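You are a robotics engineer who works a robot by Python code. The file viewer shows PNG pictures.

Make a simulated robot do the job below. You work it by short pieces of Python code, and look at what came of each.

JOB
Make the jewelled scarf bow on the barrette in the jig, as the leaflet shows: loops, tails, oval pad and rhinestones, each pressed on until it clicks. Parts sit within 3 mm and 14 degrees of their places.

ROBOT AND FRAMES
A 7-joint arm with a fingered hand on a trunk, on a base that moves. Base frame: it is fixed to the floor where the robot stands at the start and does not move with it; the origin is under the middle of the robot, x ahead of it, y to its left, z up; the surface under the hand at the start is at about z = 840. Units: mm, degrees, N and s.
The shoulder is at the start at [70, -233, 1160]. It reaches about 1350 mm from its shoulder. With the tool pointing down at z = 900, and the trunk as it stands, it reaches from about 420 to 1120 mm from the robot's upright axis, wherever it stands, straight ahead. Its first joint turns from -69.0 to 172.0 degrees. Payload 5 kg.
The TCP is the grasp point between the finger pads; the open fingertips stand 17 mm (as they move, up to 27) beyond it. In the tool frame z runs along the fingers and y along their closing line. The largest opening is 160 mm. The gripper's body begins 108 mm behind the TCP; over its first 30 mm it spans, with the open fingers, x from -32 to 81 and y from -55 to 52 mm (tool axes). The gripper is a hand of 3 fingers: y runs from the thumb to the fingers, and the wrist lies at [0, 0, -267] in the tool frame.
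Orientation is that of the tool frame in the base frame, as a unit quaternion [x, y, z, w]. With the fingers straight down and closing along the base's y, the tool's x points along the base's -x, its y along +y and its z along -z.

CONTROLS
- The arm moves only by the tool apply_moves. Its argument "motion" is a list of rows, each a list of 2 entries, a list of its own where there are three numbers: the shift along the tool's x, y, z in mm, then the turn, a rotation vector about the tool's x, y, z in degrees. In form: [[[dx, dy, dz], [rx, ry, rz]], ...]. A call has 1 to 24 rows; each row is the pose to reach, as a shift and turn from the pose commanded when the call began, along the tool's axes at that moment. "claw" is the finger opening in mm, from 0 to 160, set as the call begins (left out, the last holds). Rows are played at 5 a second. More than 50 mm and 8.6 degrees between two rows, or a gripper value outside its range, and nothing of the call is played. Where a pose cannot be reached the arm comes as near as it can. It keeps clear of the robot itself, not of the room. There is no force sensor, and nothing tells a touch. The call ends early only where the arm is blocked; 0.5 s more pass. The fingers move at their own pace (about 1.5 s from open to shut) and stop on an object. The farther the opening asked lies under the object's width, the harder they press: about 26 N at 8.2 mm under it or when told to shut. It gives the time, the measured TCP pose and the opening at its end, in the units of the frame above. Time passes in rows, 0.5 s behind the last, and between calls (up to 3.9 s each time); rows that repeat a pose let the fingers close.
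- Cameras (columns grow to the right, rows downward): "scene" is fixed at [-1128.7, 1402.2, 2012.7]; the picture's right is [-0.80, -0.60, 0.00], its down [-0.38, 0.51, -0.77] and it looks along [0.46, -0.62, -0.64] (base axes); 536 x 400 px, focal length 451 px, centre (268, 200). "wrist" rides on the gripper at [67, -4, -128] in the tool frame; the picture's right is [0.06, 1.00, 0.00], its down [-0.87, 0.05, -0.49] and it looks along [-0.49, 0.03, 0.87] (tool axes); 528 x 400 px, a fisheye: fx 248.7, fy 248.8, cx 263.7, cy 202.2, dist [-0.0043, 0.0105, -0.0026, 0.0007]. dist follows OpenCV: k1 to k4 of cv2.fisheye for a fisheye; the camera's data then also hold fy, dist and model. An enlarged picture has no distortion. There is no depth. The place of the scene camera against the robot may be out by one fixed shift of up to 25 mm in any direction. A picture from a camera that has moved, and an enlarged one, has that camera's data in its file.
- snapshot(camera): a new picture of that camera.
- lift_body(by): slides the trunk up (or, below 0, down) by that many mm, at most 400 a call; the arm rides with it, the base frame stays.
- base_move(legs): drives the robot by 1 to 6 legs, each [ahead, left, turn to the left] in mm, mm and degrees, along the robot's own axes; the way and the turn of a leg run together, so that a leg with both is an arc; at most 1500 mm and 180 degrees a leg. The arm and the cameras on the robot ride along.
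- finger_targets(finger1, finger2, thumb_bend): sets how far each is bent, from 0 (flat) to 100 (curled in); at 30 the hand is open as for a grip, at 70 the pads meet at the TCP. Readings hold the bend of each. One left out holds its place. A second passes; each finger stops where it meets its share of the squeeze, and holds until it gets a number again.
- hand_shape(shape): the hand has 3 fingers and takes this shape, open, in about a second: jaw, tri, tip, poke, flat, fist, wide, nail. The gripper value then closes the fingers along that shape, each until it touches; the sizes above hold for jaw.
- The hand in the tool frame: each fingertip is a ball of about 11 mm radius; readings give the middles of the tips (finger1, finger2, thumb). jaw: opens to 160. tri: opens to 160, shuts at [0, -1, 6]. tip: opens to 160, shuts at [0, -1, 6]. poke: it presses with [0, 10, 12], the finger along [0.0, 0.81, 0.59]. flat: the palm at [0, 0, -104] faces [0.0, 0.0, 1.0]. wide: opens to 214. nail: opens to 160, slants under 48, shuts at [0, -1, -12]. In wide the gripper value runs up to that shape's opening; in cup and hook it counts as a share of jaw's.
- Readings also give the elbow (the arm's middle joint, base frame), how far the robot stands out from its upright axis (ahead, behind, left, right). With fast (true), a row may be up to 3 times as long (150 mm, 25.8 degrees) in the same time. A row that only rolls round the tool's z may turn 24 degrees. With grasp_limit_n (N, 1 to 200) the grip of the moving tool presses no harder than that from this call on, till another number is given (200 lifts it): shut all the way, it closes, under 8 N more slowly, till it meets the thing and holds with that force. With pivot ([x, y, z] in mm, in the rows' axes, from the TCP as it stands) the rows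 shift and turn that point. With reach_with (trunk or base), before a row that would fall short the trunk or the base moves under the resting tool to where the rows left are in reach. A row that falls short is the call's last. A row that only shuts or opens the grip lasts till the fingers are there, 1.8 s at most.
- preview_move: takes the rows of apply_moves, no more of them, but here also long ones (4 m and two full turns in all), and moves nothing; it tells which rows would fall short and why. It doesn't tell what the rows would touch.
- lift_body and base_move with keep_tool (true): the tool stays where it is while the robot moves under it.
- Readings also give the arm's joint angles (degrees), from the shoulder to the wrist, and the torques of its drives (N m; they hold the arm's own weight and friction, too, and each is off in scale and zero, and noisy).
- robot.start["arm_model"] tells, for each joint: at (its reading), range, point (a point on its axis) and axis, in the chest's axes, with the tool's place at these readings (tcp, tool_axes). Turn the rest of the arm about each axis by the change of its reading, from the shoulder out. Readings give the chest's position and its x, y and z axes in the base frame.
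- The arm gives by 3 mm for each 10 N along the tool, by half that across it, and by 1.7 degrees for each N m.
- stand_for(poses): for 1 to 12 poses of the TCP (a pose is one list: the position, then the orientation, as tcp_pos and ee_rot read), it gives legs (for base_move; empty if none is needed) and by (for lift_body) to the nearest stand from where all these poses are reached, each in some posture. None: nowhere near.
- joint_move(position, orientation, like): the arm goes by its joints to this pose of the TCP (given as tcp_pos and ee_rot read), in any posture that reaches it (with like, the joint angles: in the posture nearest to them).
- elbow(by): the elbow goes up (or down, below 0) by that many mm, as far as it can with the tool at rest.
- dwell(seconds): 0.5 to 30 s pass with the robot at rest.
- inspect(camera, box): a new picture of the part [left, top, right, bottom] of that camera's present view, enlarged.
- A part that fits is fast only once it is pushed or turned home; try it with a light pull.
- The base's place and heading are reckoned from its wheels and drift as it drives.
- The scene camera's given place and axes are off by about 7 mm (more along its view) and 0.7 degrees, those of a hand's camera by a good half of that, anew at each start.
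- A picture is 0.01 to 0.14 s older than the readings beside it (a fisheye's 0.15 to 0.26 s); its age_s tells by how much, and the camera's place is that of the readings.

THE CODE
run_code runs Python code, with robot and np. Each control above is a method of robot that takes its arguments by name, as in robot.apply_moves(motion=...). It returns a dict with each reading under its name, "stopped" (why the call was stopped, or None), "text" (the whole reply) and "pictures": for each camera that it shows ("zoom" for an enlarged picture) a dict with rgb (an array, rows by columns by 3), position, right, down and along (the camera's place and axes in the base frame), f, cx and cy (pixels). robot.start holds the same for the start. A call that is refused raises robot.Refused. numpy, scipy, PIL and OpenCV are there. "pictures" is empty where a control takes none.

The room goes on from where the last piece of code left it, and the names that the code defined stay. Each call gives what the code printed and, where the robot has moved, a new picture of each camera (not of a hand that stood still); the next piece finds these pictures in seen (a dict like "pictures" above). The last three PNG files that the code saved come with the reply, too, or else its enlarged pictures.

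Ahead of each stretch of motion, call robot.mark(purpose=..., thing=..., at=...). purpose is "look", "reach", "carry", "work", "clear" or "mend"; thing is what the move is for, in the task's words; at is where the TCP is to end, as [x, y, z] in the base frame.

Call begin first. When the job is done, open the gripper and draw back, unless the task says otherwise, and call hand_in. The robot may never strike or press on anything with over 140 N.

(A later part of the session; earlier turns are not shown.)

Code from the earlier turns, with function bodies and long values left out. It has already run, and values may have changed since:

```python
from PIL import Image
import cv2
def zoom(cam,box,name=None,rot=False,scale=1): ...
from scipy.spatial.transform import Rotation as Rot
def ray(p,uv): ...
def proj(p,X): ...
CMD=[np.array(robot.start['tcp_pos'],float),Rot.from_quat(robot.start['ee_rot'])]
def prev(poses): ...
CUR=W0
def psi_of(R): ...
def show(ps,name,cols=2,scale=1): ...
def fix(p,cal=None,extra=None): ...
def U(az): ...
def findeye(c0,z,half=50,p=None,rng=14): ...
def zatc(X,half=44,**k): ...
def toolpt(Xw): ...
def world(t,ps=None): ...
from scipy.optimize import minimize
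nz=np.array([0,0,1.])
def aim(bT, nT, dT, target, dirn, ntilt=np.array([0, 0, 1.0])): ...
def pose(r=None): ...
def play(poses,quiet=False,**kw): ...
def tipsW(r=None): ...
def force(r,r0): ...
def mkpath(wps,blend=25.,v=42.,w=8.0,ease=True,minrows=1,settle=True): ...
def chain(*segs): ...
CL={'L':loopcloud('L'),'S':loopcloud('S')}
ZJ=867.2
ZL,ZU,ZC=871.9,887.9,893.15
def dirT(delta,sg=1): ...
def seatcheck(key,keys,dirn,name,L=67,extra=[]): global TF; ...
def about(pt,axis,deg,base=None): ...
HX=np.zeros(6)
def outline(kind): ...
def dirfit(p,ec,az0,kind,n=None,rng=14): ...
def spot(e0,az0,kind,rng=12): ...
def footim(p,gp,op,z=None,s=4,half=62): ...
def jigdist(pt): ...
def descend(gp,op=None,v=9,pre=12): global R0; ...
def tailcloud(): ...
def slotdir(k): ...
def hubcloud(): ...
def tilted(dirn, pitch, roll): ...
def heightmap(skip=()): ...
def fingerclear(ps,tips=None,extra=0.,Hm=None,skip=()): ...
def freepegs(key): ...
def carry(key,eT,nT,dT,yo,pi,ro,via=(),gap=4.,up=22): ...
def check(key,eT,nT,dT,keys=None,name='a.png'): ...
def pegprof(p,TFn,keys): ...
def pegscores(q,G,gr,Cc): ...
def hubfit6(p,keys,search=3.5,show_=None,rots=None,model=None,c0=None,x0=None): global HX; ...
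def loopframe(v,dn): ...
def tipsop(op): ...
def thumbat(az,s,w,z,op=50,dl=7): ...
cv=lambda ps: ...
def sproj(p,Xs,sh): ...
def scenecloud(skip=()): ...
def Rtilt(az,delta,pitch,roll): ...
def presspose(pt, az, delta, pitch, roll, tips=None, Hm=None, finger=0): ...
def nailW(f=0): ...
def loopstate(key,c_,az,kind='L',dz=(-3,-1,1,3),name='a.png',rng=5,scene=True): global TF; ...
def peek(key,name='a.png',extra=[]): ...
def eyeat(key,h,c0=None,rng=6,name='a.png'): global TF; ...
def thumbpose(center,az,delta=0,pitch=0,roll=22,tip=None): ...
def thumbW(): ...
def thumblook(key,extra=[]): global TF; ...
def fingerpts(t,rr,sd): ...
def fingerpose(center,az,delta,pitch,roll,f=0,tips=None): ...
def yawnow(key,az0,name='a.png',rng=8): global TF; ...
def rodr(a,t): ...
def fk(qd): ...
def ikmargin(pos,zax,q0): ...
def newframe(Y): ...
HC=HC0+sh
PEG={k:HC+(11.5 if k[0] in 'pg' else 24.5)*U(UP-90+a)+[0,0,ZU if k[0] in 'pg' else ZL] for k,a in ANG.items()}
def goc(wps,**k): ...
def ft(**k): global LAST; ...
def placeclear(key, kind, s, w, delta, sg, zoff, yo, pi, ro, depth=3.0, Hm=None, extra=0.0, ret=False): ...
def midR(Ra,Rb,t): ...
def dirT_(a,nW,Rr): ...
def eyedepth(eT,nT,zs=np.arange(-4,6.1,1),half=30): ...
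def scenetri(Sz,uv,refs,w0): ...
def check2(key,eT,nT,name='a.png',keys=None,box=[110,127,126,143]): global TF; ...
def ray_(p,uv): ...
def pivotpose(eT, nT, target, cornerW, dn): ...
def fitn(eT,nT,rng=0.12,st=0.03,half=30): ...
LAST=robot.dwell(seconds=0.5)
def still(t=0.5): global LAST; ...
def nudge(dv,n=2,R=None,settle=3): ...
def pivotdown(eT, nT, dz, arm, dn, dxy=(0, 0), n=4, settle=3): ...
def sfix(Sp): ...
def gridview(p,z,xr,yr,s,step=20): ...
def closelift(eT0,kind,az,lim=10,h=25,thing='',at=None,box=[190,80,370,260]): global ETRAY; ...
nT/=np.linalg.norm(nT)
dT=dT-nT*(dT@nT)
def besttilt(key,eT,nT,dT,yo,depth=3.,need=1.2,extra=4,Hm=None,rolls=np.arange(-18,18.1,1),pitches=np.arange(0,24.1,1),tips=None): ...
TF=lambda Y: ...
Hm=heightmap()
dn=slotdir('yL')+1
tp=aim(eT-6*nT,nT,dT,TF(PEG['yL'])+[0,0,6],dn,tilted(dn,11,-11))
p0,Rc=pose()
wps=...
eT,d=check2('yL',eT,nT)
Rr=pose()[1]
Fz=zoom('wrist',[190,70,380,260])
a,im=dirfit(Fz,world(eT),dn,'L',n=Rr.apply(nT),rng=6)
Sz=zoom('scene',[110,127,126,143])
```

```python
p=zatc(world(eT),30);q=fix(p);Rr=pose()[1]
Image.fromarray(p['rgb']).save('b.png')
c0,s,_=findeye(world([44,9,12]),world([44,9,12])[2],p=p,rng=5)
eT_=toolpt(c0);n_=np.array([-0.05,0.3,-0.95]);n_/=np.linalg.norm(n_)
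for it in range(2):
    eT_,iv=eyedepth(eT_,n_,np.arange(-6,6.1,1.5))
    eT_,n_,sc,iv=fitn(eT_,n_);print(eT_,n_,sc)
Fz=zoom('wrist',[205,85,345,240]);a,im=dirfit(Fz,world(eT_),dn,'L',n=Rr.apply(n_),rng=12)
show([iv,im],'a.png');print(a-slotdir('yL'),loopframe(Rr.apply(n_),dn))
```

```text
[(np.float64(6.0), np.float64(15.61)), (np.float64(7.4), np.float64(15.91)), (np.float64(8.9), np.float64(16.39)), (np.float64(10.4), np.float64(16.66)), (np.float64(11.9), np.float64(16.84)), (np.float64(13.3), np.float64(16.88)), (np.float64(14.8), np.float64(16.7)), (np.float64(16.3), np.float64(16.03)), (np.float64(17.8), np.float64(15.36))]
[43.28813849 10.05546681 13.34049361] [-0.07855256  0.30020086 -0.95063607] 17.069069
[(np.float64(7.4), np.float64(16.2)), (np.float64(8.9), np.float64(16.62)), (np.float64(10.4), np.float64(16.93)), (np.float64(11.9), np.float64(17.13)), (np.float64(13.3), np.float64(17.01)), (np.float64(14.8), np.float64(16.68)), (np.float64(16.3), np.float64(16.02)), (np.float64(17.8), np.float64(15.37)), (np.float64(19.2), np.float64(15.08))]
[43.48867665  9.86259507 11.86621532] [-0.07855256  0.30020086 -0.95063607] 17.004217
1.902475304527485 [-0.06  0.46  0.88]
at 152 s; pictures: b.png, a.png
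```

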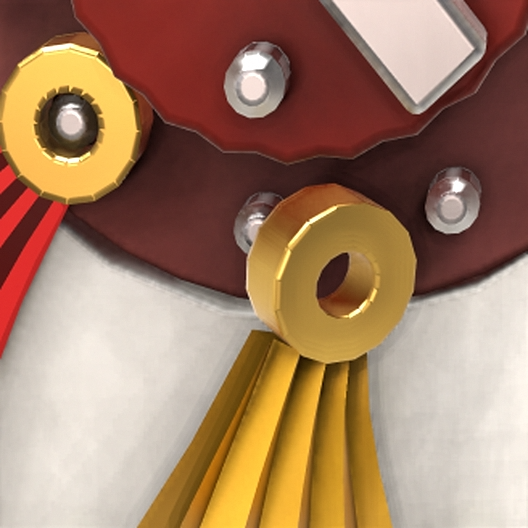

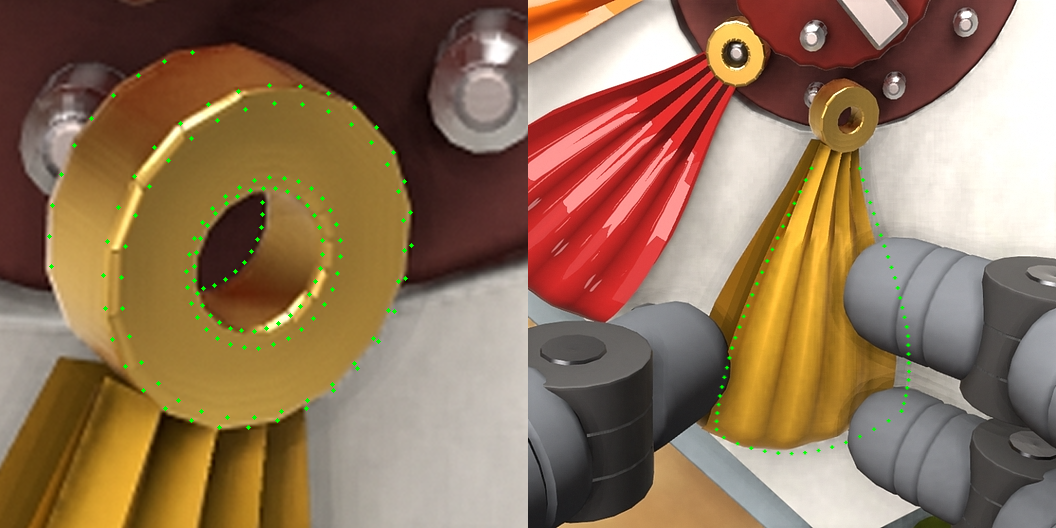

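```python
def colmask(im,col):
    hsv=cv2.cvtColor(im,cv2.COLOR_RGB2HSV).astype(int);h,s_,v=hsv[...,0],hsv[...,1],hsv[...,2]
    lo,hi={'yellow':(14,34),'green':(26,50),'orange':(5,22)}[col]
    m=(h>=lo)&(h<=hi)&(s_>110)&(v>35)
    return cv2.morphologyEx(m.astype(np.uint8),cv2.MORPH_CLOSE,np.ones((5,5),np.uint8))>0
def fingermask(p,grow=1.0):
    q=fix(p);m=np.zeros(p['rgb'].shape[:2],np.uint8);pp,R=pose()
    for t,rr,sd in zip(LAST['fingertips'],(11,11,11.7),(1,1,-1)):
        t=np.array(t,float);sl=.9 if sd>0 else .6;ax=np.array([0,sd*np.sin(sl),-np.cos(sl)])
        for u in np.arange(0,60,3):
            c=pp+R.apply(t+ax*u);uv=proj(q,c)[0];rad=np.linalg.norm(proj(q,c+(rr+grow)*q['right'])[0]-uv)
            cv2.circle(m,(int(uv[0]),int(uv[1])),int(rad),1,-1)
    return m>0
def rendermask(q,W,shape,k=7):
    uv=np.round(proj(q,W)).astype(int);m=np.zeros(shape,np.uint8);ok=(uv[:,0]>=0)&(uv[:,0]<shape[1])&(uv[:,1]>=0)&(uv[:,1]<shape[0])
    m[uv[ok,1],uv[ok,0]]=1;return cv2.morphologyEx(m,cv2.MORPH_CLOSE,np.ones((k,k),np.uint8))>0
def silfit(p,eW,nW,az,kind,col,free=(1,1,1,0),sc0=1.0):
    q=fix(p);M=colmask(p['rgb'],col);ok=~fingermask(p,1.5);C=CL[kind]
    def Wof(x):
        n=Rot.from_rotvec(np.radians(x[1])*U(az+90)+np.radians(x[2])*U(az)).apply(nW)
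        R=Rot.align_vectors([n],[nz])[0]*Rot.from_euler('z',az+x[0],degrees=True);Cs=C.copy();k=sc0+x[3]/100;big=Cs[:,0]>6;Cs[big]*=k
        return eW-6*n+R.apply(Cs),n,R
    def f(y):
        x=np.array(y)*free;m=rendermask(q,Wof(x)[0],M.shape,9);return ((m^M)&ok).sum()/1000+0.01*(x[1]**2+x[2]**2)
    best=None
    for a0 in(-4,0,4):
        x0=np.array([a0,0,0,0.]);s=minimize(f,x0,method='Nelder-Mead',options=dict(initial_simplex=np.vstack([x0,x0+np.diag([2,3,3,3.])]),xatol=.1,fatol=.005,maxfev=150))
        if best is None or s.fun<best.fun:best=s
    x=best.x*free;W,n,R=Wof(x);m=rendermask(q,W,M.shape,9);im=p['rgb'].copy()
    cs,_=cv2.findContours(m.astype(np.uint8),cv2.RETR_EXTERNAL,cv2.CHAIN_APPROX_NONE);cv2.drawContours(im,cs,-1,(0,255,0),1)
    print('silfit',np.round(x,1),round(best.fun,2));return az+x[0],n,R,im
eT=np.array([43.42,9.93,12.3]);nT=n_.copy()
a,nW,Rl,im=silfit(Fz,world(eT),Rr.apply(nT),a,'L','yellow',free=(1,1,1,1))
print('n tool',np.round(Rr.inv().apply(nW),3),'yaw',a-slotdir('yL'))
Image.fromarray(im).resize((800,800)).save('a.png')
```

```text
silfit [-4.1  2.7  0.5 -1.5] 13.64
n tool [-0.12   0.289 -0.95 ] yaw -2.1488135091052527
at 152 s; pictures: a.png
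```

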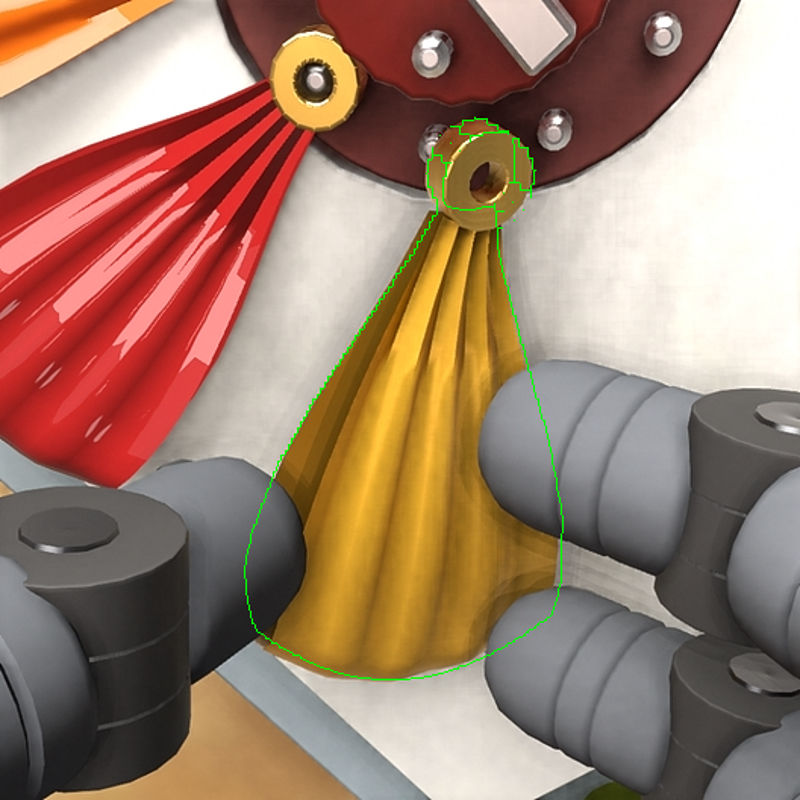

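```python
nT=np.array([-0.10,0.295,-0.95]);nT/=np.linalg.norm(nT);dT=dirT_(a,Rr.apply(nT),Rr)
def partframe(eT,nT,dT,ps=None):
    p_,R_=ps or pose();n=R_.apply(nT);d_=R_.apply(dT);d_=d_-n*(d_@n);d_/=np.linalg.norm(d_)
    return p_+R_.apply(eT-6*nT),Rot.from_matrix(np.c_[d_,np.cross(n,d_),n])
b0,Rl=partframe(eT,nT,dT)
print('lowest',(b0+Rl.apply(CL['L']))[:,2].min()-ZJ)
for t in tipsW():print('tip in loop',np.round(Rl.inv().apply(t-b0),1))
def partclear(eT,nT,dT,ps,kind,Hm):
    b0,Rl=partframe(eT,nT,dT,ps);C=CL[kind];W=b0+Rl.apply(C[C[:,0]>12]);ij=np.clip(np.round(W[:,:2]-HC[:2]+130).astype(int),0,259)
    return round((W[:,2]-Hm[ij[:,0],ij[:,1]]).min(),1)
Hm=heightmap()
print('yL',besttilt('yL',eT,nT,dT,1,depth=2.6,Hm=Hm,rolls=np.arange(-24,0,1.),pitches=np.arange(6,24,1.)))
for yo in(-1,-3):
  for pi,ro in((3,-6),(4,-8),(5,-6),(6,-6),(6,-4),(7,-3),(8,-5)):
    dn_=slotdir('yR')+yo;tp=aim(eT-6*nT,nT,dT,TF(PEG['yR'])-[0,0,3.5],dn_,tilted(dn_,pi,ro))
    print(yo,pi,ro,fingerclear(tp,Hm=Hm),fingerclear(tp,Hm=Hm,extra=3),partclear(eT,nT,dT,tp,'L',Hm),np.round(tp[0],0),round(psi_of(tp[1])),prev([(pose()[0]+[0,0,40],midR(pose()[1],tp[1],0.2)),tp])['text'].split('\n')[0])
```

```text
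lowest 4.365036984848075
tip in loop [25.8 10.8 18.4]
tip in loop [55.5 17.4 23.4]
tip in loop [ 46.1 -27.9   9.8]
yL [(np.float64(18.0), np.float64(-12.0), np.float64(21.6), array([10.4, 22.5,  1.6]), array([10.6, 22.7,  0.6])), (np.float64(15.0), np.float64(-16.0), np.float64(21.9), array([ 8.3, 18.2,  1.6]), array([ 8.2, 18.1,  1. ])), (np.float64(16.0), np.float64(-15.0), np.float64(21.9), array([ 8.9, 19.5,  1.7]), array([ 8.9, 19.5,  1.2]))]
-1 3 -6 [3.6 7.3 1. ] [0.9 5.4 0.4] 1.2 [574. 275. 891.] 78 every row is in reach
-1 4 -8 [2.5 6.8 2.9] [0.6 3.1 2.4] 1.1 [575. 275. 892.] 78 every row is in reach
-1 5 -6 [4.  8.7 2.4] [1.8 7.  1.9] 1.6 [574. 275. 892.] 78 every row is in reach
-1 6 -6 [4.4 7.7 3.2] [2.2 5.8 2.6] 1.8 [575. 276. 893.] 78 every row is in reach
-1 6 -4 [ 5.6 10.8  2. ] [3.2 8.9 1.4] 2.0 [574. 276. 892.] 78 every row is in reach
-1 7 -3 [ 6.3 12.2  2.1] [4.2 8.4 1.5] 2.3 [574. 276. 893.] 78 every row is in reach
-1 8 -5 [5.7 9.8 4. ] [3.7 7.9 3.4] 2.3 [575. 277. 894.] 78 every row is in reach
-3 3 -6 [ 4.8 11.5  1. ] [1.6 7.6 0.4] 1.2 [573. 275. 891.] 76 every row is in reach
-3 4 -8 [ 3.2 10.8  2.9] [0.9 5.2 2.4] 1.1 [574. 275. 892.] 76 every row is in reach
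-3 5 -6 [ 4.2 12.7  2.4] [2.  7.2 1.9] 1.6 [573. 276. 892.] 76 every row is in reach
-3 6 -6 [ 4.6 12.9  3.2] [2.4 8.  2.6] 1.8 [573. 276. 893.] 76 every row is in reach
-3 6 -4 [ 7.2 15.1  2. ] [ 3.6 11.2  1.4] 2.0 [573. 277. 892.] 76 every row is in reach
-3 7 -3 [ 8.1 16.2  2.1] [ 4.3 10.7  1.5] 2.3 [572. 277. 893.] 76 every row is in reach
-3 8 -5 [ 5.9 12.   4. ] [ 3.7 10.1  3.4] 2.3 [573. 277. 894.] 76 every row is in reach
at 152 s; pictures: scene, wrist
```

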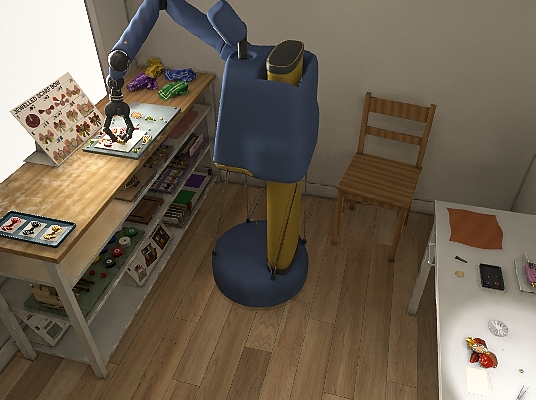

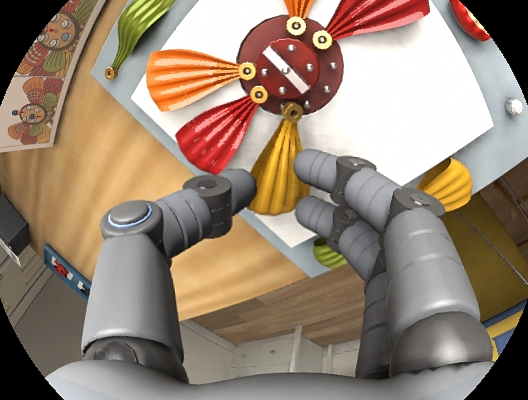

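```python
dn0=dn;dn=slotdir('yR')-2;bT=eT-6*nT
tp=aim(bT,nT,dT,TF(PEG['yR'])+[0,0,6],dn,tilted(dn,6,-5))
wps=[]
for t,rr_,h_ in((0.05,29,14),(0.3,32,17),(0.55,32,17),(0.8,30,16),(0.98,26,13)):
    az_=149.8+t*104;wps.append(aim(bT,nT,dT,TF(HC+rr_*U(az_)+[0,0,ZL+h_]),az_-2,tilted(az_,3+3*t,-27+22*t)))
wps.append(tp)
for q_ in mkpath(wps,v=20,blend=10):print(np.round(q_[0],0),np.round(world(bT,q_),0),fingerclear(q_,Hm=Hm),partclear(eT,nT,dT,q_,'L',Hm))
robot.mark(purpose='carry',thing='yellow loop',at=[float(v) for v in tp[0]-[0,0,9]])
r=goc(wps,v=20,blend=10);still()
eT,d=check2('yR',eT,nT)
Sz=zoom('scene',[110,127,126,143]);Image.fromarray(Sz['rgb']).resize((1072,800),Image.LANCZOS).save('b.png')
```

```text
[539. 365. 906.] [576. 345. 882.] [14.9 18.3 13.8] 9.1
[535. 361. 910.] [574. 346. 887.] [19.6 23.1 30.5] 13.7
[532. 352. 911.] [573. 342. 888.] [21.2 24.9 30.5] 15.3
[529. 344. 912.] [571. 338. 888.] [22.6 26.7 30.6] 17.0
[528. 335. 913.] [570. 334. 889.] [23.7 28.1 30.3] 18.3
[530. 325. 913.] [571. 330. 889.] [24.4 29.2 29.6] 19.0
[531. 316. 913.] [572. 326. 889.] [24.9 30.1 28.8] 19.7
[534. 308. 913.] [573. 322. 889.] [25.4 30.9 27.9] 20.3
[539. 300. 913.] [576. 319. 889.] [25.7 31.6 26.8] 20.8
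[545. 293. 913.] [579. 316. 888.] [26.  32.2 25.7] 21.0
[551. 286. 912.] [582. 314. 888.] [26.  32.6 24.4] 20.8
[559. 281. 911.] [586. 312. 887.] [25.7 32.6 22.6] 20.1
[567. 278. 910.] [590. 312. 886.] [24.9 32.2 20.5] 19.1
[572. 276. 907.] [593. 312. 882.] [20.5 29.3 16.6] 15.8
[573. 276. 902.] [594. 313. 878.] [14.6 20.2 12.3] 11.6
[574. 276. 902.] [594. 313. 878.] [14.8 20.  12.1] 11.4
t 155.0 tcp [575.  274.8 901.3] psi 77.2 err [ 0.8  1.9 -1.3] rot err [-0.2  -0.32 -0.12] w 25.8 stop None
  tips [[15.7, 21.1, 5.6], [-14.8, 25.7, 5.0], [-0.5, -20.3, 3.5]] bend [65.0, 62.0, 65.0]
  q [135.2, -4.3, -131.5, 112.5, -52.2, 29.4, -132.1] tq [41.25, 9.57, 9.3, -8.22, -0.9, 0.13, 0.11]
[(np.float64(12.3), np.float64(18.58))]
hub [ 0.46 -0.22  1.61 -0.33 -0.49 -0.34] 0.44 eT [43.31  9.56 12.33] eyelet bottom - peg top [ 0.1  -0.79  5.2 ] loopframe [0.73 0.32 5.2 ]
at 156 s; pictures: scene, wrist, a.png, b.png
```

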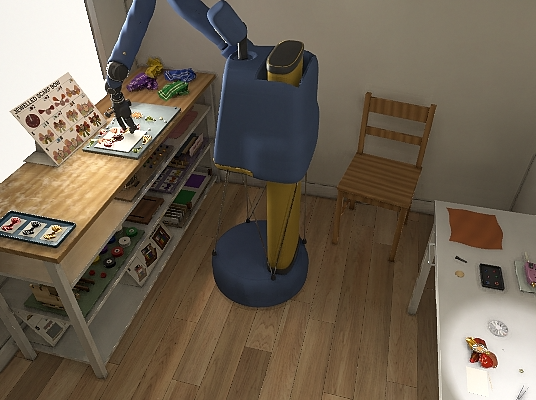

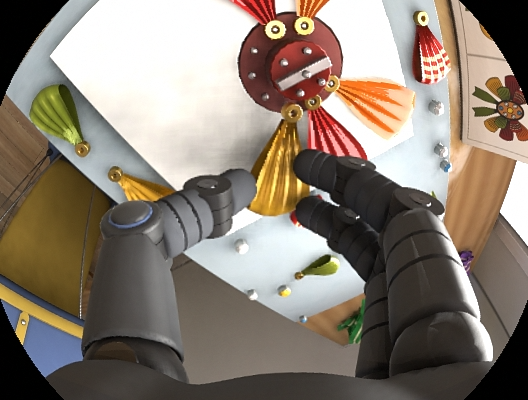

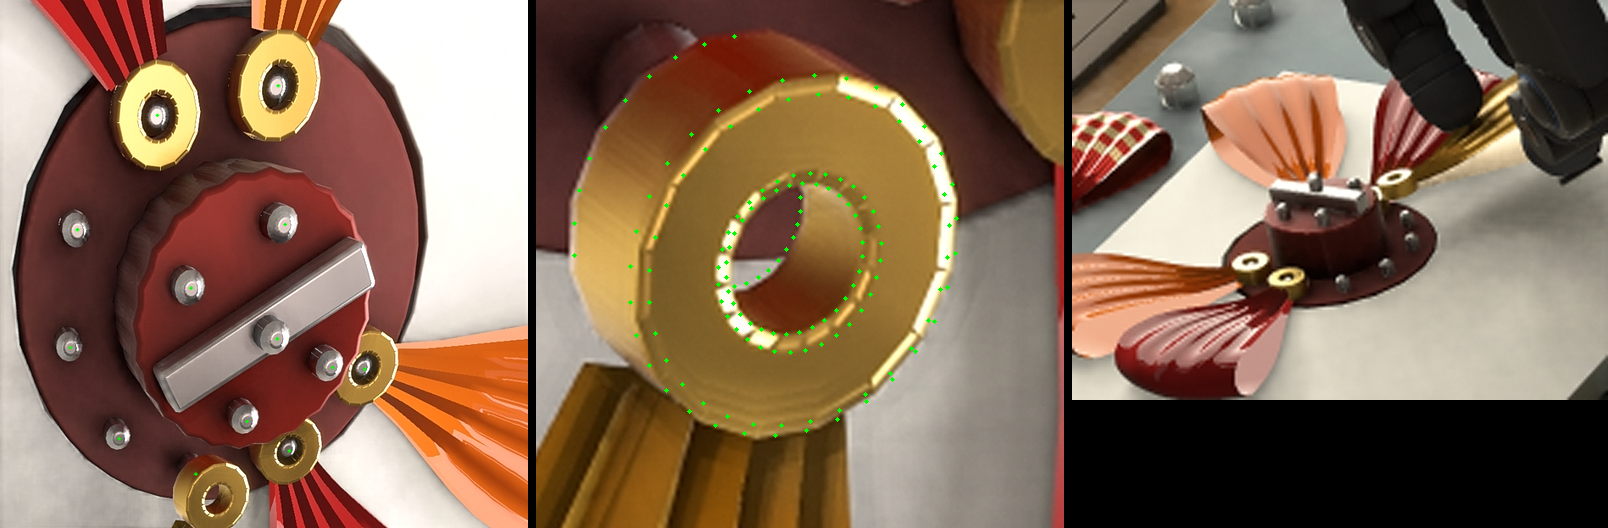

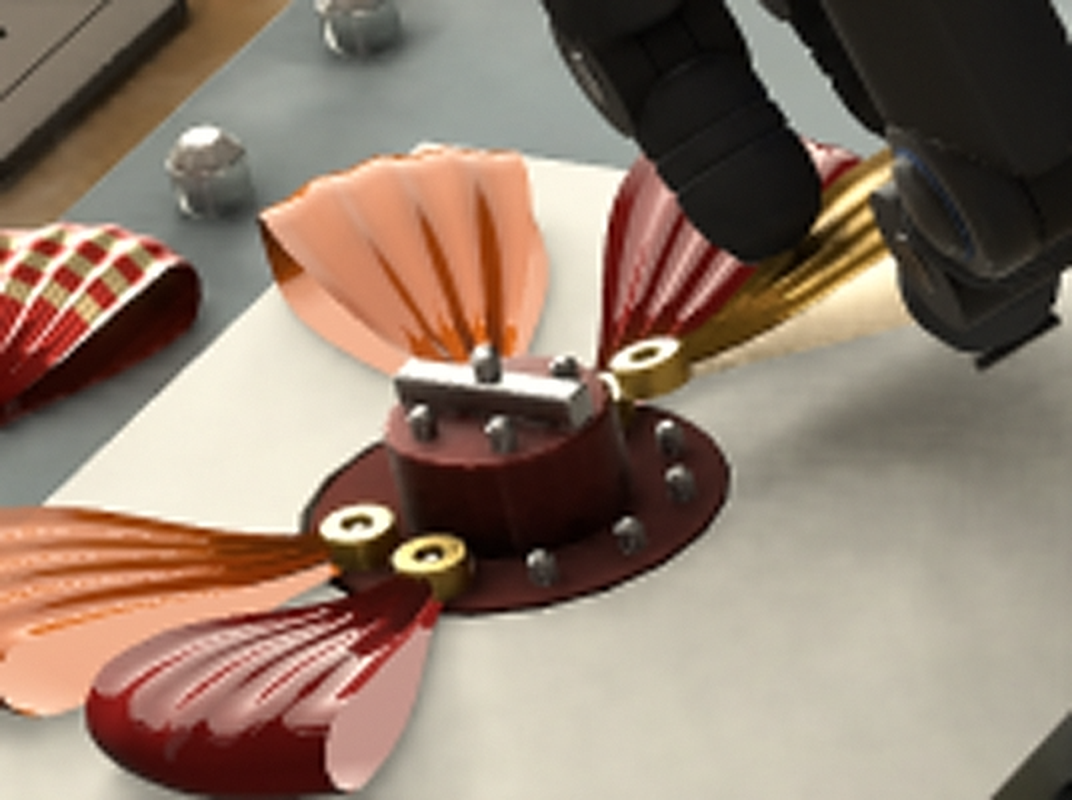

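```python
def REFS():return [(TF(PEG['dL'])+[0,0,1.3],(429/2,552/2)),(TF(PEG['oL'])+[0,0,1.3],(357/2,522/2)),(TF(PEG['yL']),(539/2,553/2)),(TF(PEG['tL']),(625/2,520/2)),(TF(PEG['tR']),(677/2,469/2)),(TF(PEG['yR']),(666/2,423/2))]
w=scenetri(Sz,np.array([645/2,354/2]),REFS(),world(eT));print(np.round(toolpt(w),2))
d=w-6*pose()[1].apply(nT)-TF(PEG['yR']);print(np.round(d,2),loopframe(d,dn))
e3,n3,sc,iv=fitn(toolpt(w),nT);print(e3,n3)
e4,iv=eyedepth(e3,n3,np.arange(-4,4.1,1))
```

```text
res [array([0.7, 1. ]), array([0.5, 2.2]), array([ 0.9, -0.6]), array([-0.7, -1.1]), array([-0.3, -1. ]), array([-1.2, -0.4])]
miss px 1.7 px/mm 3.1
[43.54  9.39 10.86]
[-0.25 -0.19  6.54] [ 0.26 -0.17  6.54]
[43.56548944  9.48187593 10.84854959] [-0.09915326  0.32076081 -0.94195601]
[(np.float64(6.9), np.float64(16.96)), (np.float64(7.9), np.float64(17.29)), (np.float64(8.9), np.float64(17.63)), (np.float64(9.9), np.float64(18.08)), (np.float64(10.9), np.float64(18.33)), (np.float64(11.8), np.float64(18.47)), (np.float64(12.8), np.float64(18.53)), (np.float64(13.8), np.float64(18.5)), (np.float64(14.8), np.float64(18.24))]
at 156 s; pictures: 779_zoom.png, 780_zoom.png
```

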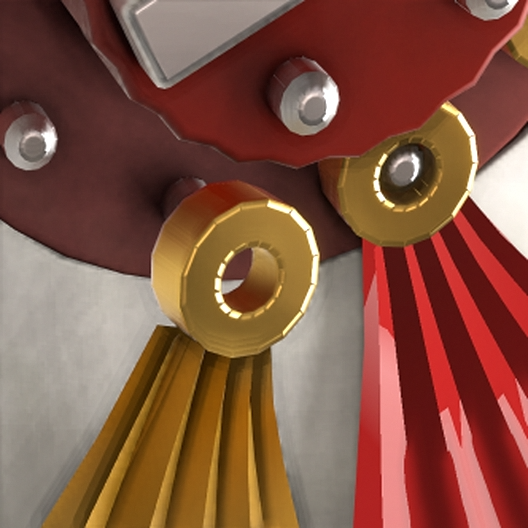

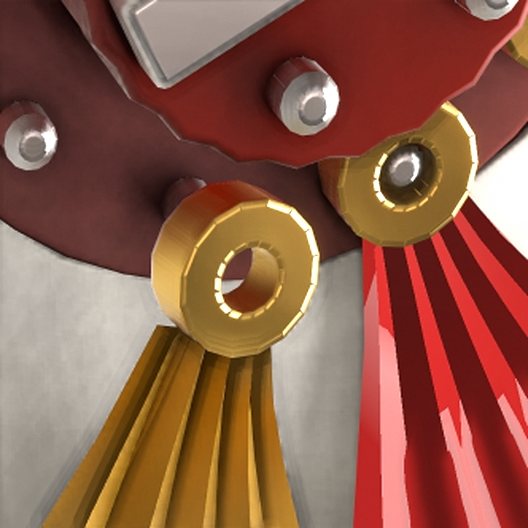

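```python
eT=np.array([43.45,9.52,11.6]);nT=n3.copy()
r=nudge([0.1,0.4,-5.0],n=2,settle=4)
eT,d=check2('yR',eT,nT)
Sz=zoom('scene',[110,127,126,143]);Image.fromarray(Sz['rgb'][100:300,200:468]).resize((1072,800),Image.LANCZOS).save('b.png')
```

```text
t 156.8 tcp [573.6 276.5 899.2] psi 76.9 err [-0.7  3.2  1.6] rot err [-0.08 -0.26  0.11] w 25.8 stop None
  tips [[15.7, 21.1, 5.6], [-14.8, 25.7, 5.0], [-0.5, -20.3, 3.5]] bend [65.0, 62.0, 65.0]
  q [134.8, -4.5, -131.6, 112.5, -52.1, 29.0, -131.8] tq [40.82, 8.75, 8.38, -9.3, -0.96, 0.12, -0.05]
[(np.float64(11.6), np.float64(17.79))]
hub [-1.09 -1.88  0.03 -0.56 -0.34 -0.43] 0.52 eT [43.41  9.57 11.59] eyelet bottom - peg top [-0.07  0.52  0.83] loopframe [-0.48 -0.21  0.83]
at 157 s; pictures: scene, wrist, a.png, b.png
```

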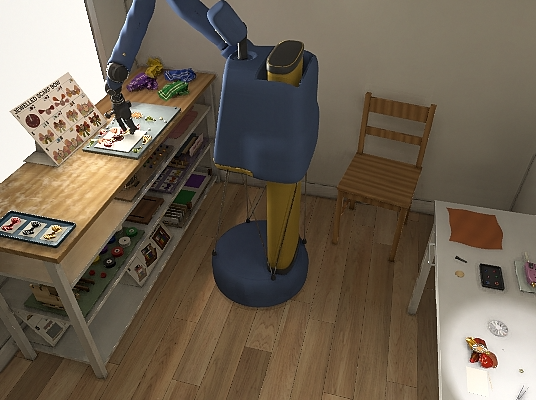

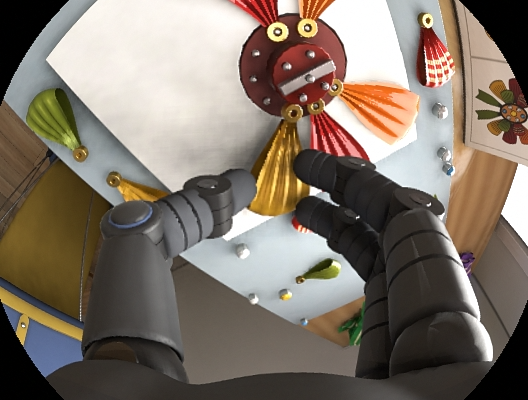

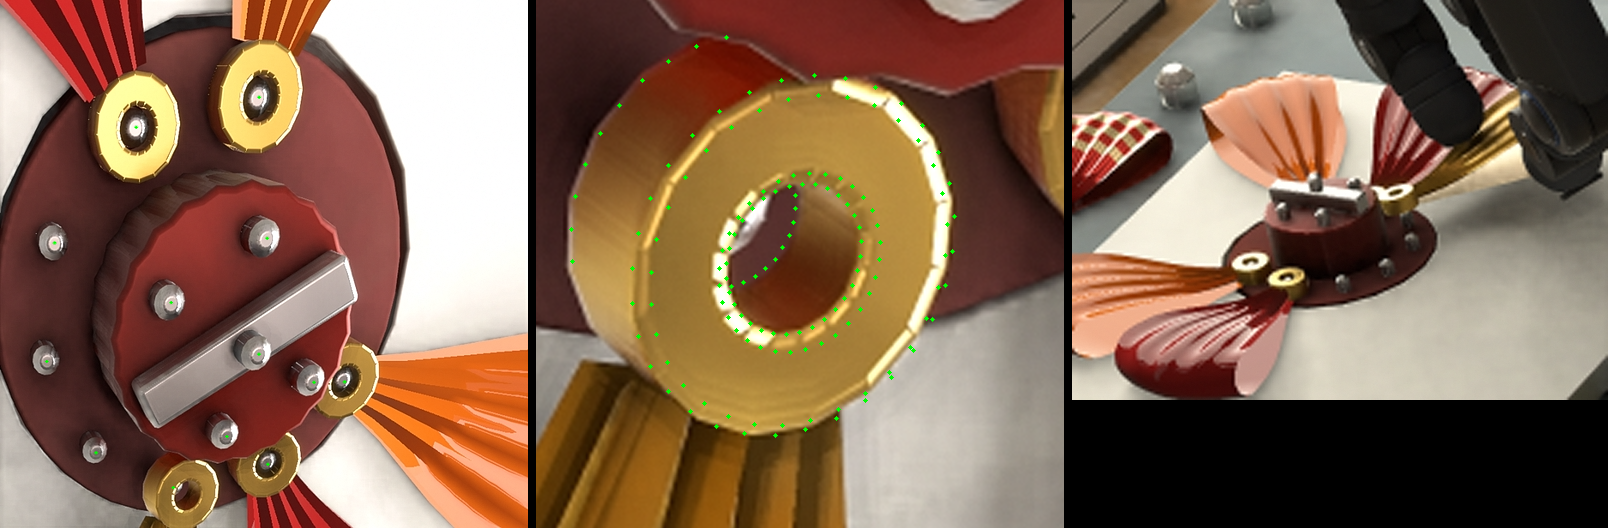

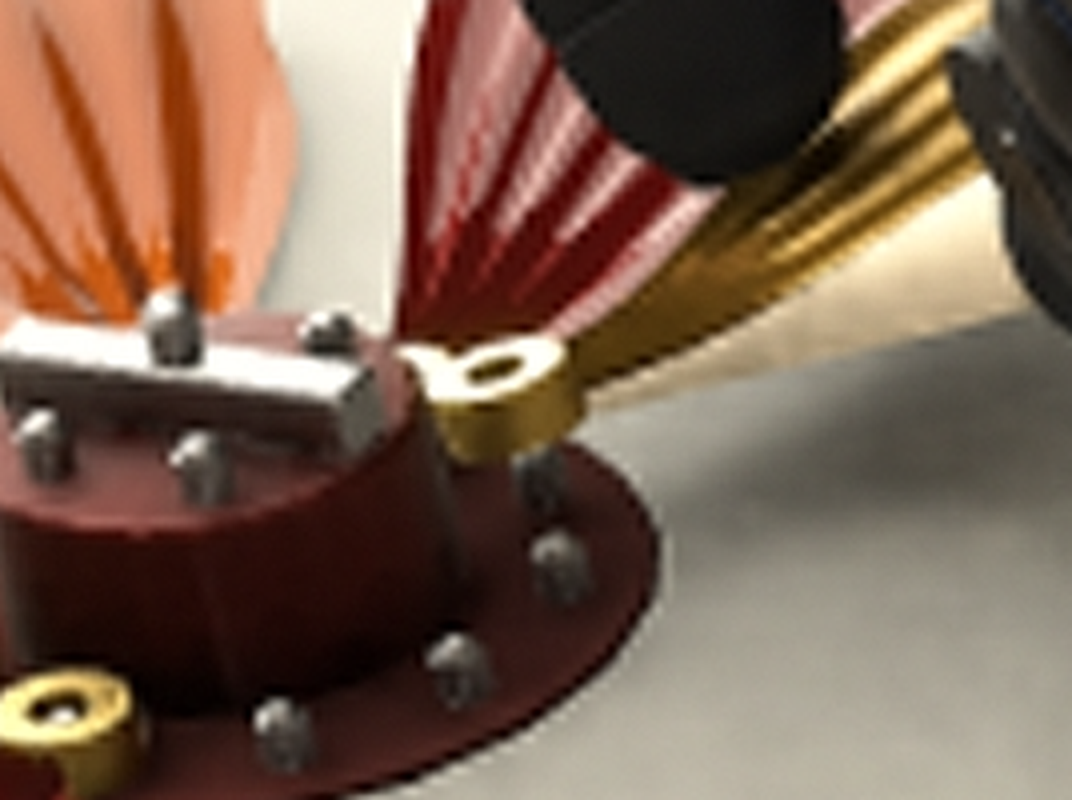

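```python
def fuse(Sz,uv,refs,w0):
    off=np.mean([np.array(u_)-proj(Sz,X_)[0] for X_,u_ in refs],0)
    o=fix(CUR)['position'];d1=(w0-o)/np.linalg.norm(w0-o);d2=ray(Sz,np.array(uv)-off);d2/=np.linalg.norm(d2);o2=Sz['position']
    A1=(np.eye(3)-np.outer(d1,d1))*2;A2=np.eye(3)-np.outer(d2,d2)
    w=np.linalg.solve(A1+A2,A1@o+A2@o2);print('miss',np.round(np.linalg.norm(np.cross(w-o,d1)),2),np.round(np.linalg.norm(np.cross(w-o2,d2)),2));return w
w=fuse(Sz,(323.75,192.25),REFS(),world(eT));print(np.round(toolpt(w),2))
d=w-6*pose()[1].apply(nT)-TF(PEG['yR']);print(np.round(d,2),loopframe(d,dn))
```

```text
miss 0.11 0.23
[43.65  9.49 10.81]
[-0.21  0.94  1.51] [-0.83 -0.5   1.51]
at 157 s; pictures: none, as the robot has not moved
```

```python
eT=toolpt(w);R0=dict(LAST)
robot.mark(purpose='work',thing='yellow loop',at=[float(v) for v in pose()[0]-[0,0,5]])
b=CMD[0]-np.r_[d[:2],0]
r=play([(b-[0,0,z],CMD[1]) for z in (0.5,1.5,2.5,3.3,3.31,3.32,3.33)])
print(force(LAST,R0))
eT,d=check2('yR',eT,nT)
Sz=zoom('scene',[110,127,126,143]);Image.fromarray(Sz['rgb'][100:300,200:468]).resize((1072,800),Image.LANCZOS).save('b.png')
```

```text
t 158.3 tcp [573.5 273.  895. ] psi 76.9 err [-1.   0.6  0.8] rot err [-0.15 -0.17  0.13] w 25.9 stop None
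  tips [[14.4, 21.7, 6.1], [-14.8, 25.7, 5.0], [-0.1, -19.9, 4.0]] bend [65.0, 62.0, 65.0]
  q [134.6, -4.4, -131.6, 112.8, -52.1, 28.5, -131.6] tq [40.81, 9.92, 8.32, -8.11, -0.94, -0.04, 0.03]
[-0.2  0.2  0.6]
[(np.float64(10.8), np.float64(17.9))]
hub [-1.08 -1.54  1.08 -0.14 -0.09 -0.26] 0.58 eT [43.46  9.61 10.77] eyelet bottom - peg top [-0.49 -1.23 -0.57] loopframe [ 1.32 -0.12 -0.57]
at 158 s; pictures: scene, wrist, a.png, b.png
```

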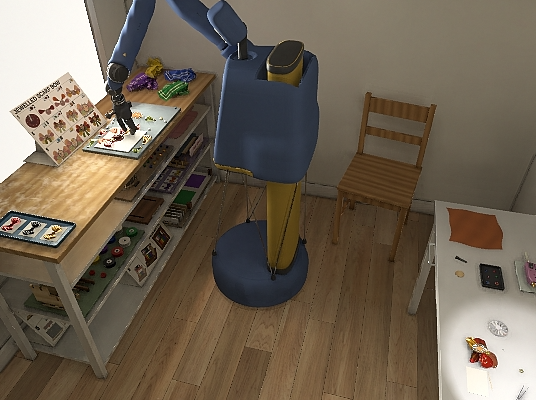

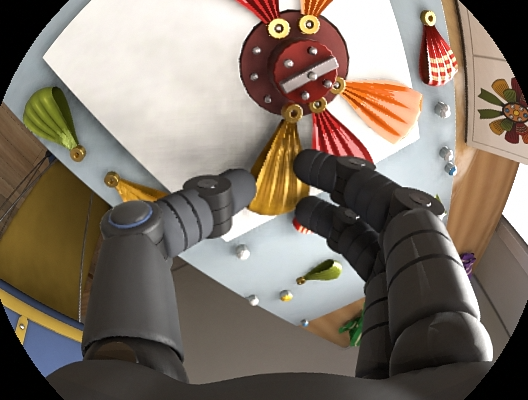

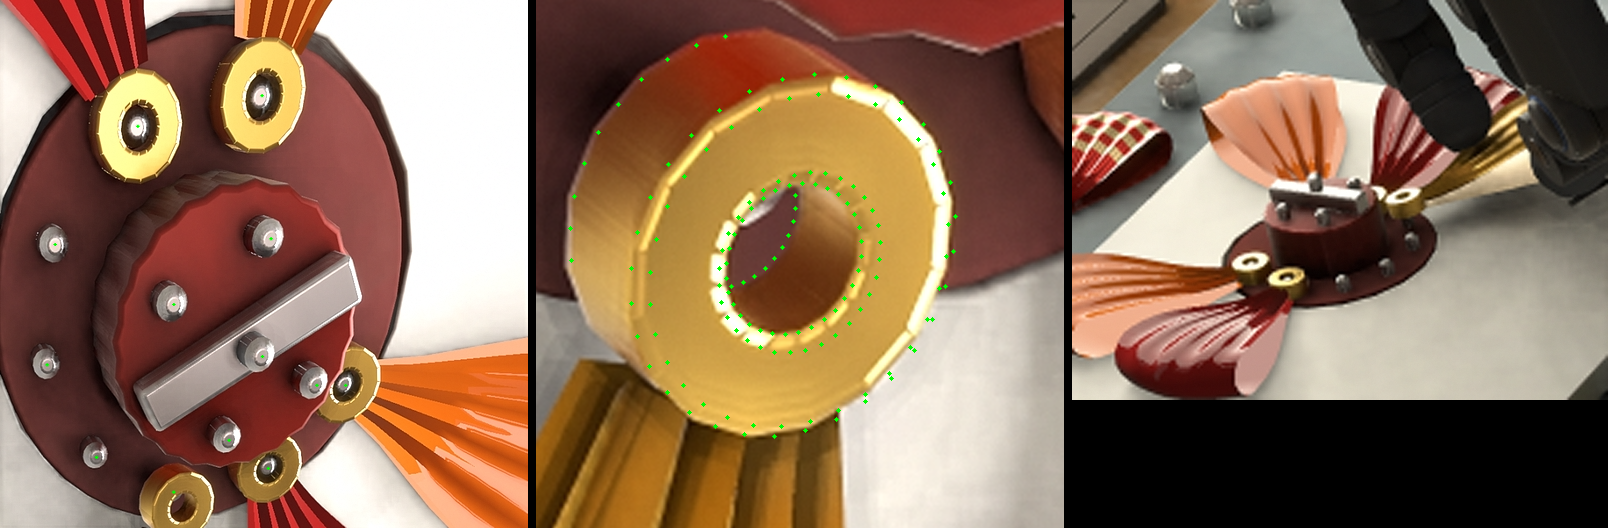

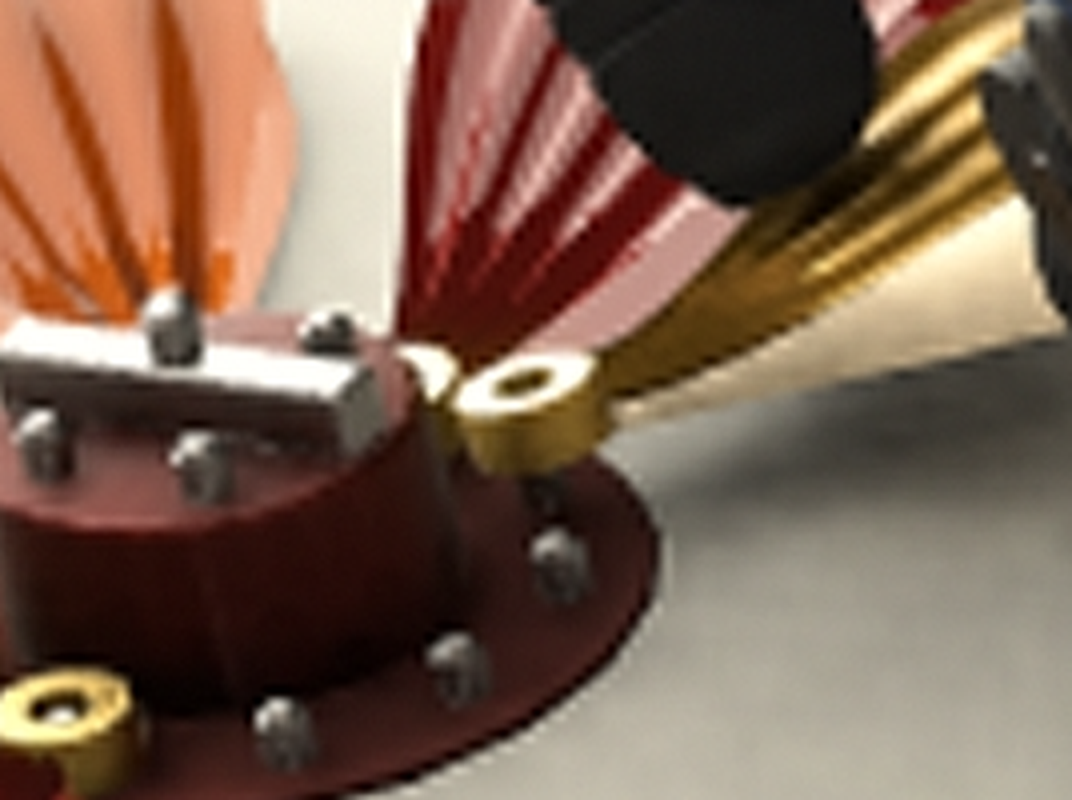

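```python
b=CMD[0]+[0.4,1.1,0]
r=play([(b-[0,0,z],CMD[1]) for z in (0.3,0.9,1.5,1.51,1.52,1.53)])
print(force(LAST,R0))
eT,d=check2('yR',eT,nT)
Sz=zoom('scene',[110,127,126,143]);Image.fromarray(Sz['rgb'][100:300,200:468]).resize((1072,800),Image.LANCZOS).save('b.png')
```

```text
t 159.6 tcp [574.6 277.  894.4] psi 76.9 err [-0.3  3.5  1.7] rot err [-0.15 -0.17  0.13] w 25.9 stop None
  tips [[14.4, 21.7, 6.1], [-14.8, 25.7, 5.0], [-0.1, -19.9, 4.0]] bend [65.0, 62.0, 65.0]
  q [134.5, -4.5, -131.7, 112.5, -52.1, 28.5, -131.6] tq [40.71, 7.64, 7.63, -7.53, -0.95, 0.0, 0.03]
[-0.   0.6  1.7]
[(np.float64(10.8), np.float64(17.23))]
hub [-1.04 -1.17  0.71 -0.03 -0.14 -0.09] 0.56 eT [43.3   9.41 10.77] eyelet bottom - peg top [-0.04  0.55 -1.88] loopframe [-0.52 -0.19 -1.88]
at 160 s; pictures: scene, wrist, a.png, b.png
```

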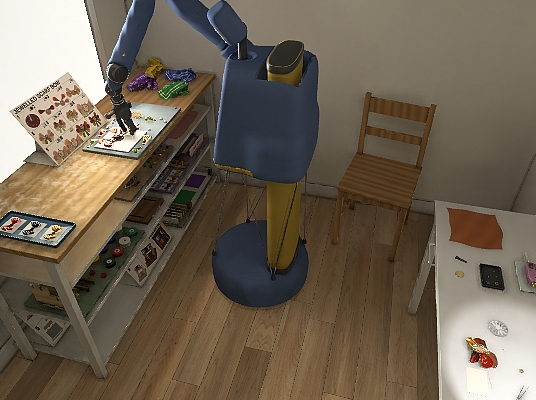

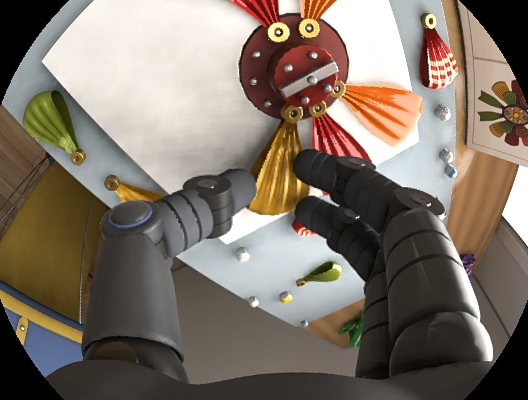

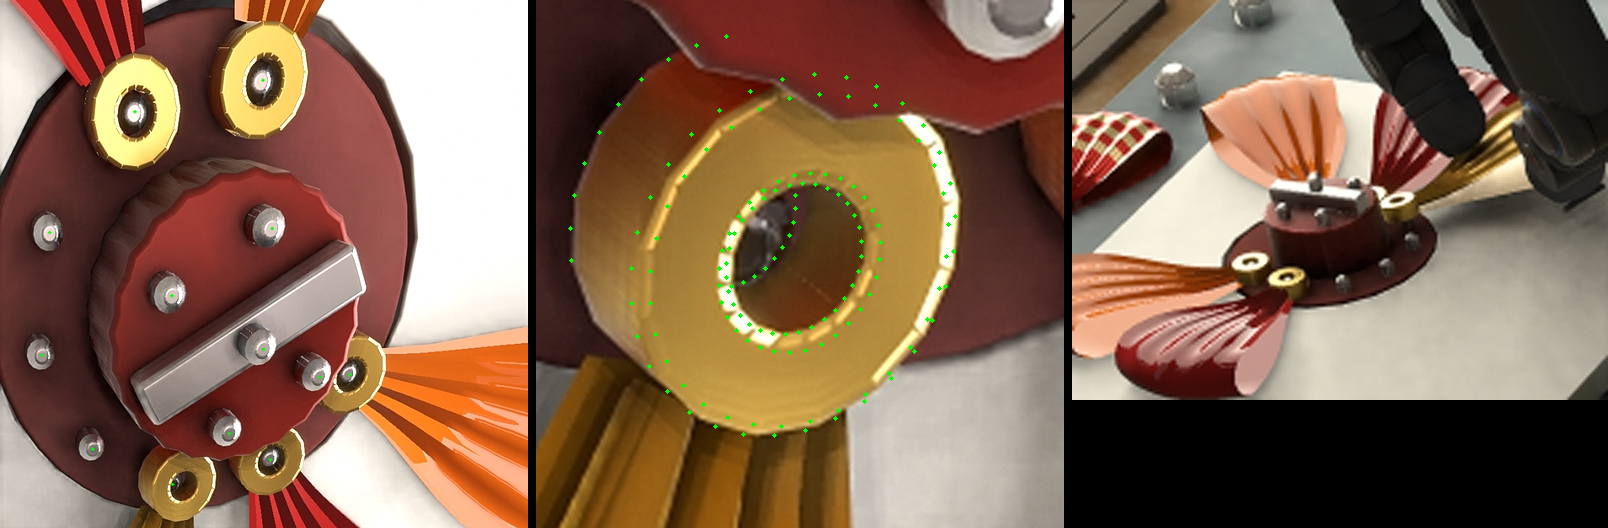

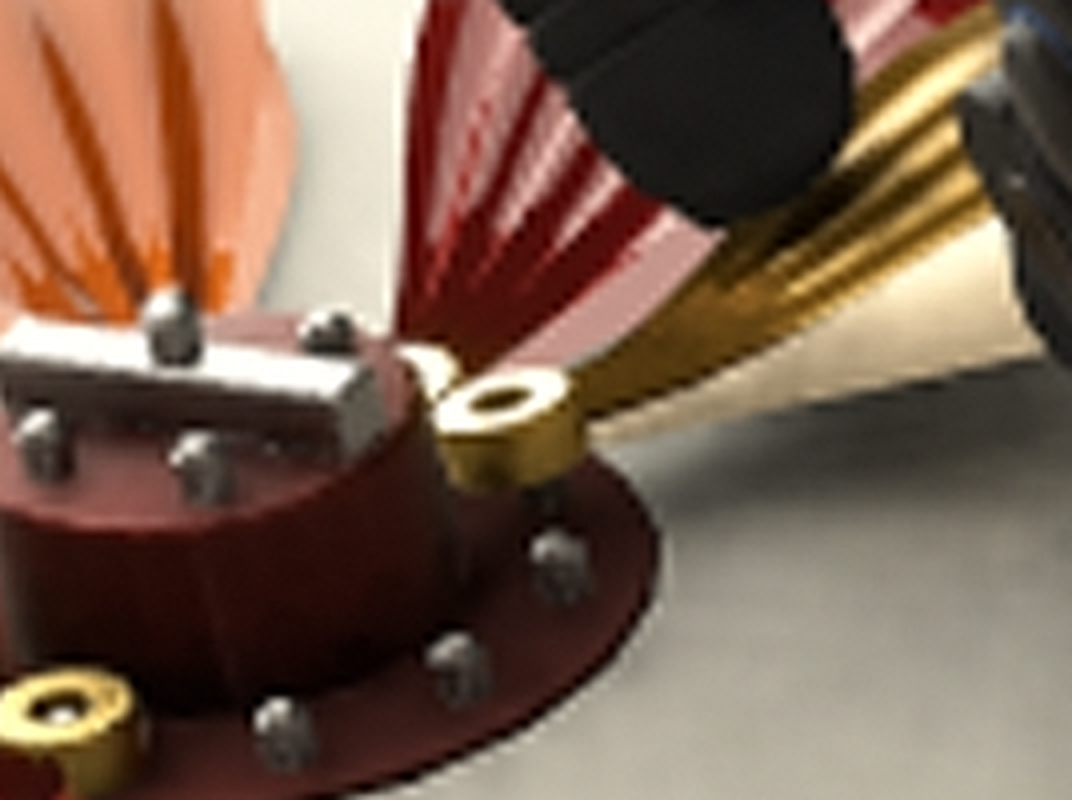

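```python
b=CMD[0]+[0,-0.1,0]
r=play([(b-[0,0,z],CMD[1]) for z in (0.9,1.7,2.4,2.41,2.42,2.43)])
print(force(LAST,R0))
eT,d=check2('yR',eT,nT)
Sz=zoom('scene',[110,127,126,143]);Image.fromarray(Sz['rgb'][100:300,200:468]).resize((1072,800),Image.LANCZOS).save('b.png')
Hm=heightmap();print(fingerclear(pose(),Hm=Hm),partclear(eT,nT,dT,pose(),'L',Hm))
```

```text
t 160.9 tcp [575.3 274.4 892.2] psi 76.9 err [0.4 1.  1.9] rot err [-0.15 -0.17  0.13] w 25.9 stop None
  tips [[14.4, 21.7, 6.1], [-14.8, 25.7, 5.0], [0.0, -20.8, 3.5]] bend [65.0, 63.0, 65.0]
  q [134.2, -4.5, -131.8, 112.6, -52.0, 28.2, -131.6] tq [41.09, 8.18, 6.69, -7.55, -0.9, 0.18, 0.29]
[0.4 0.7 1.3]
[(np.float64(10.8), np.float64(17.52))]
hub [-0.72 -0.35  1.25 -0.4   0.04 -0.3 ] 0.47 eT [43.14  9.24 10.76] eyelet bottom - peg top [ 0.05 -0.71 -4.98] loopframe [ 0.66  0.25 -4.98]
[-0.4  7.4  1.1] 1.8
at 161 s; pictures: scene, wrist, a.png, b.png
```

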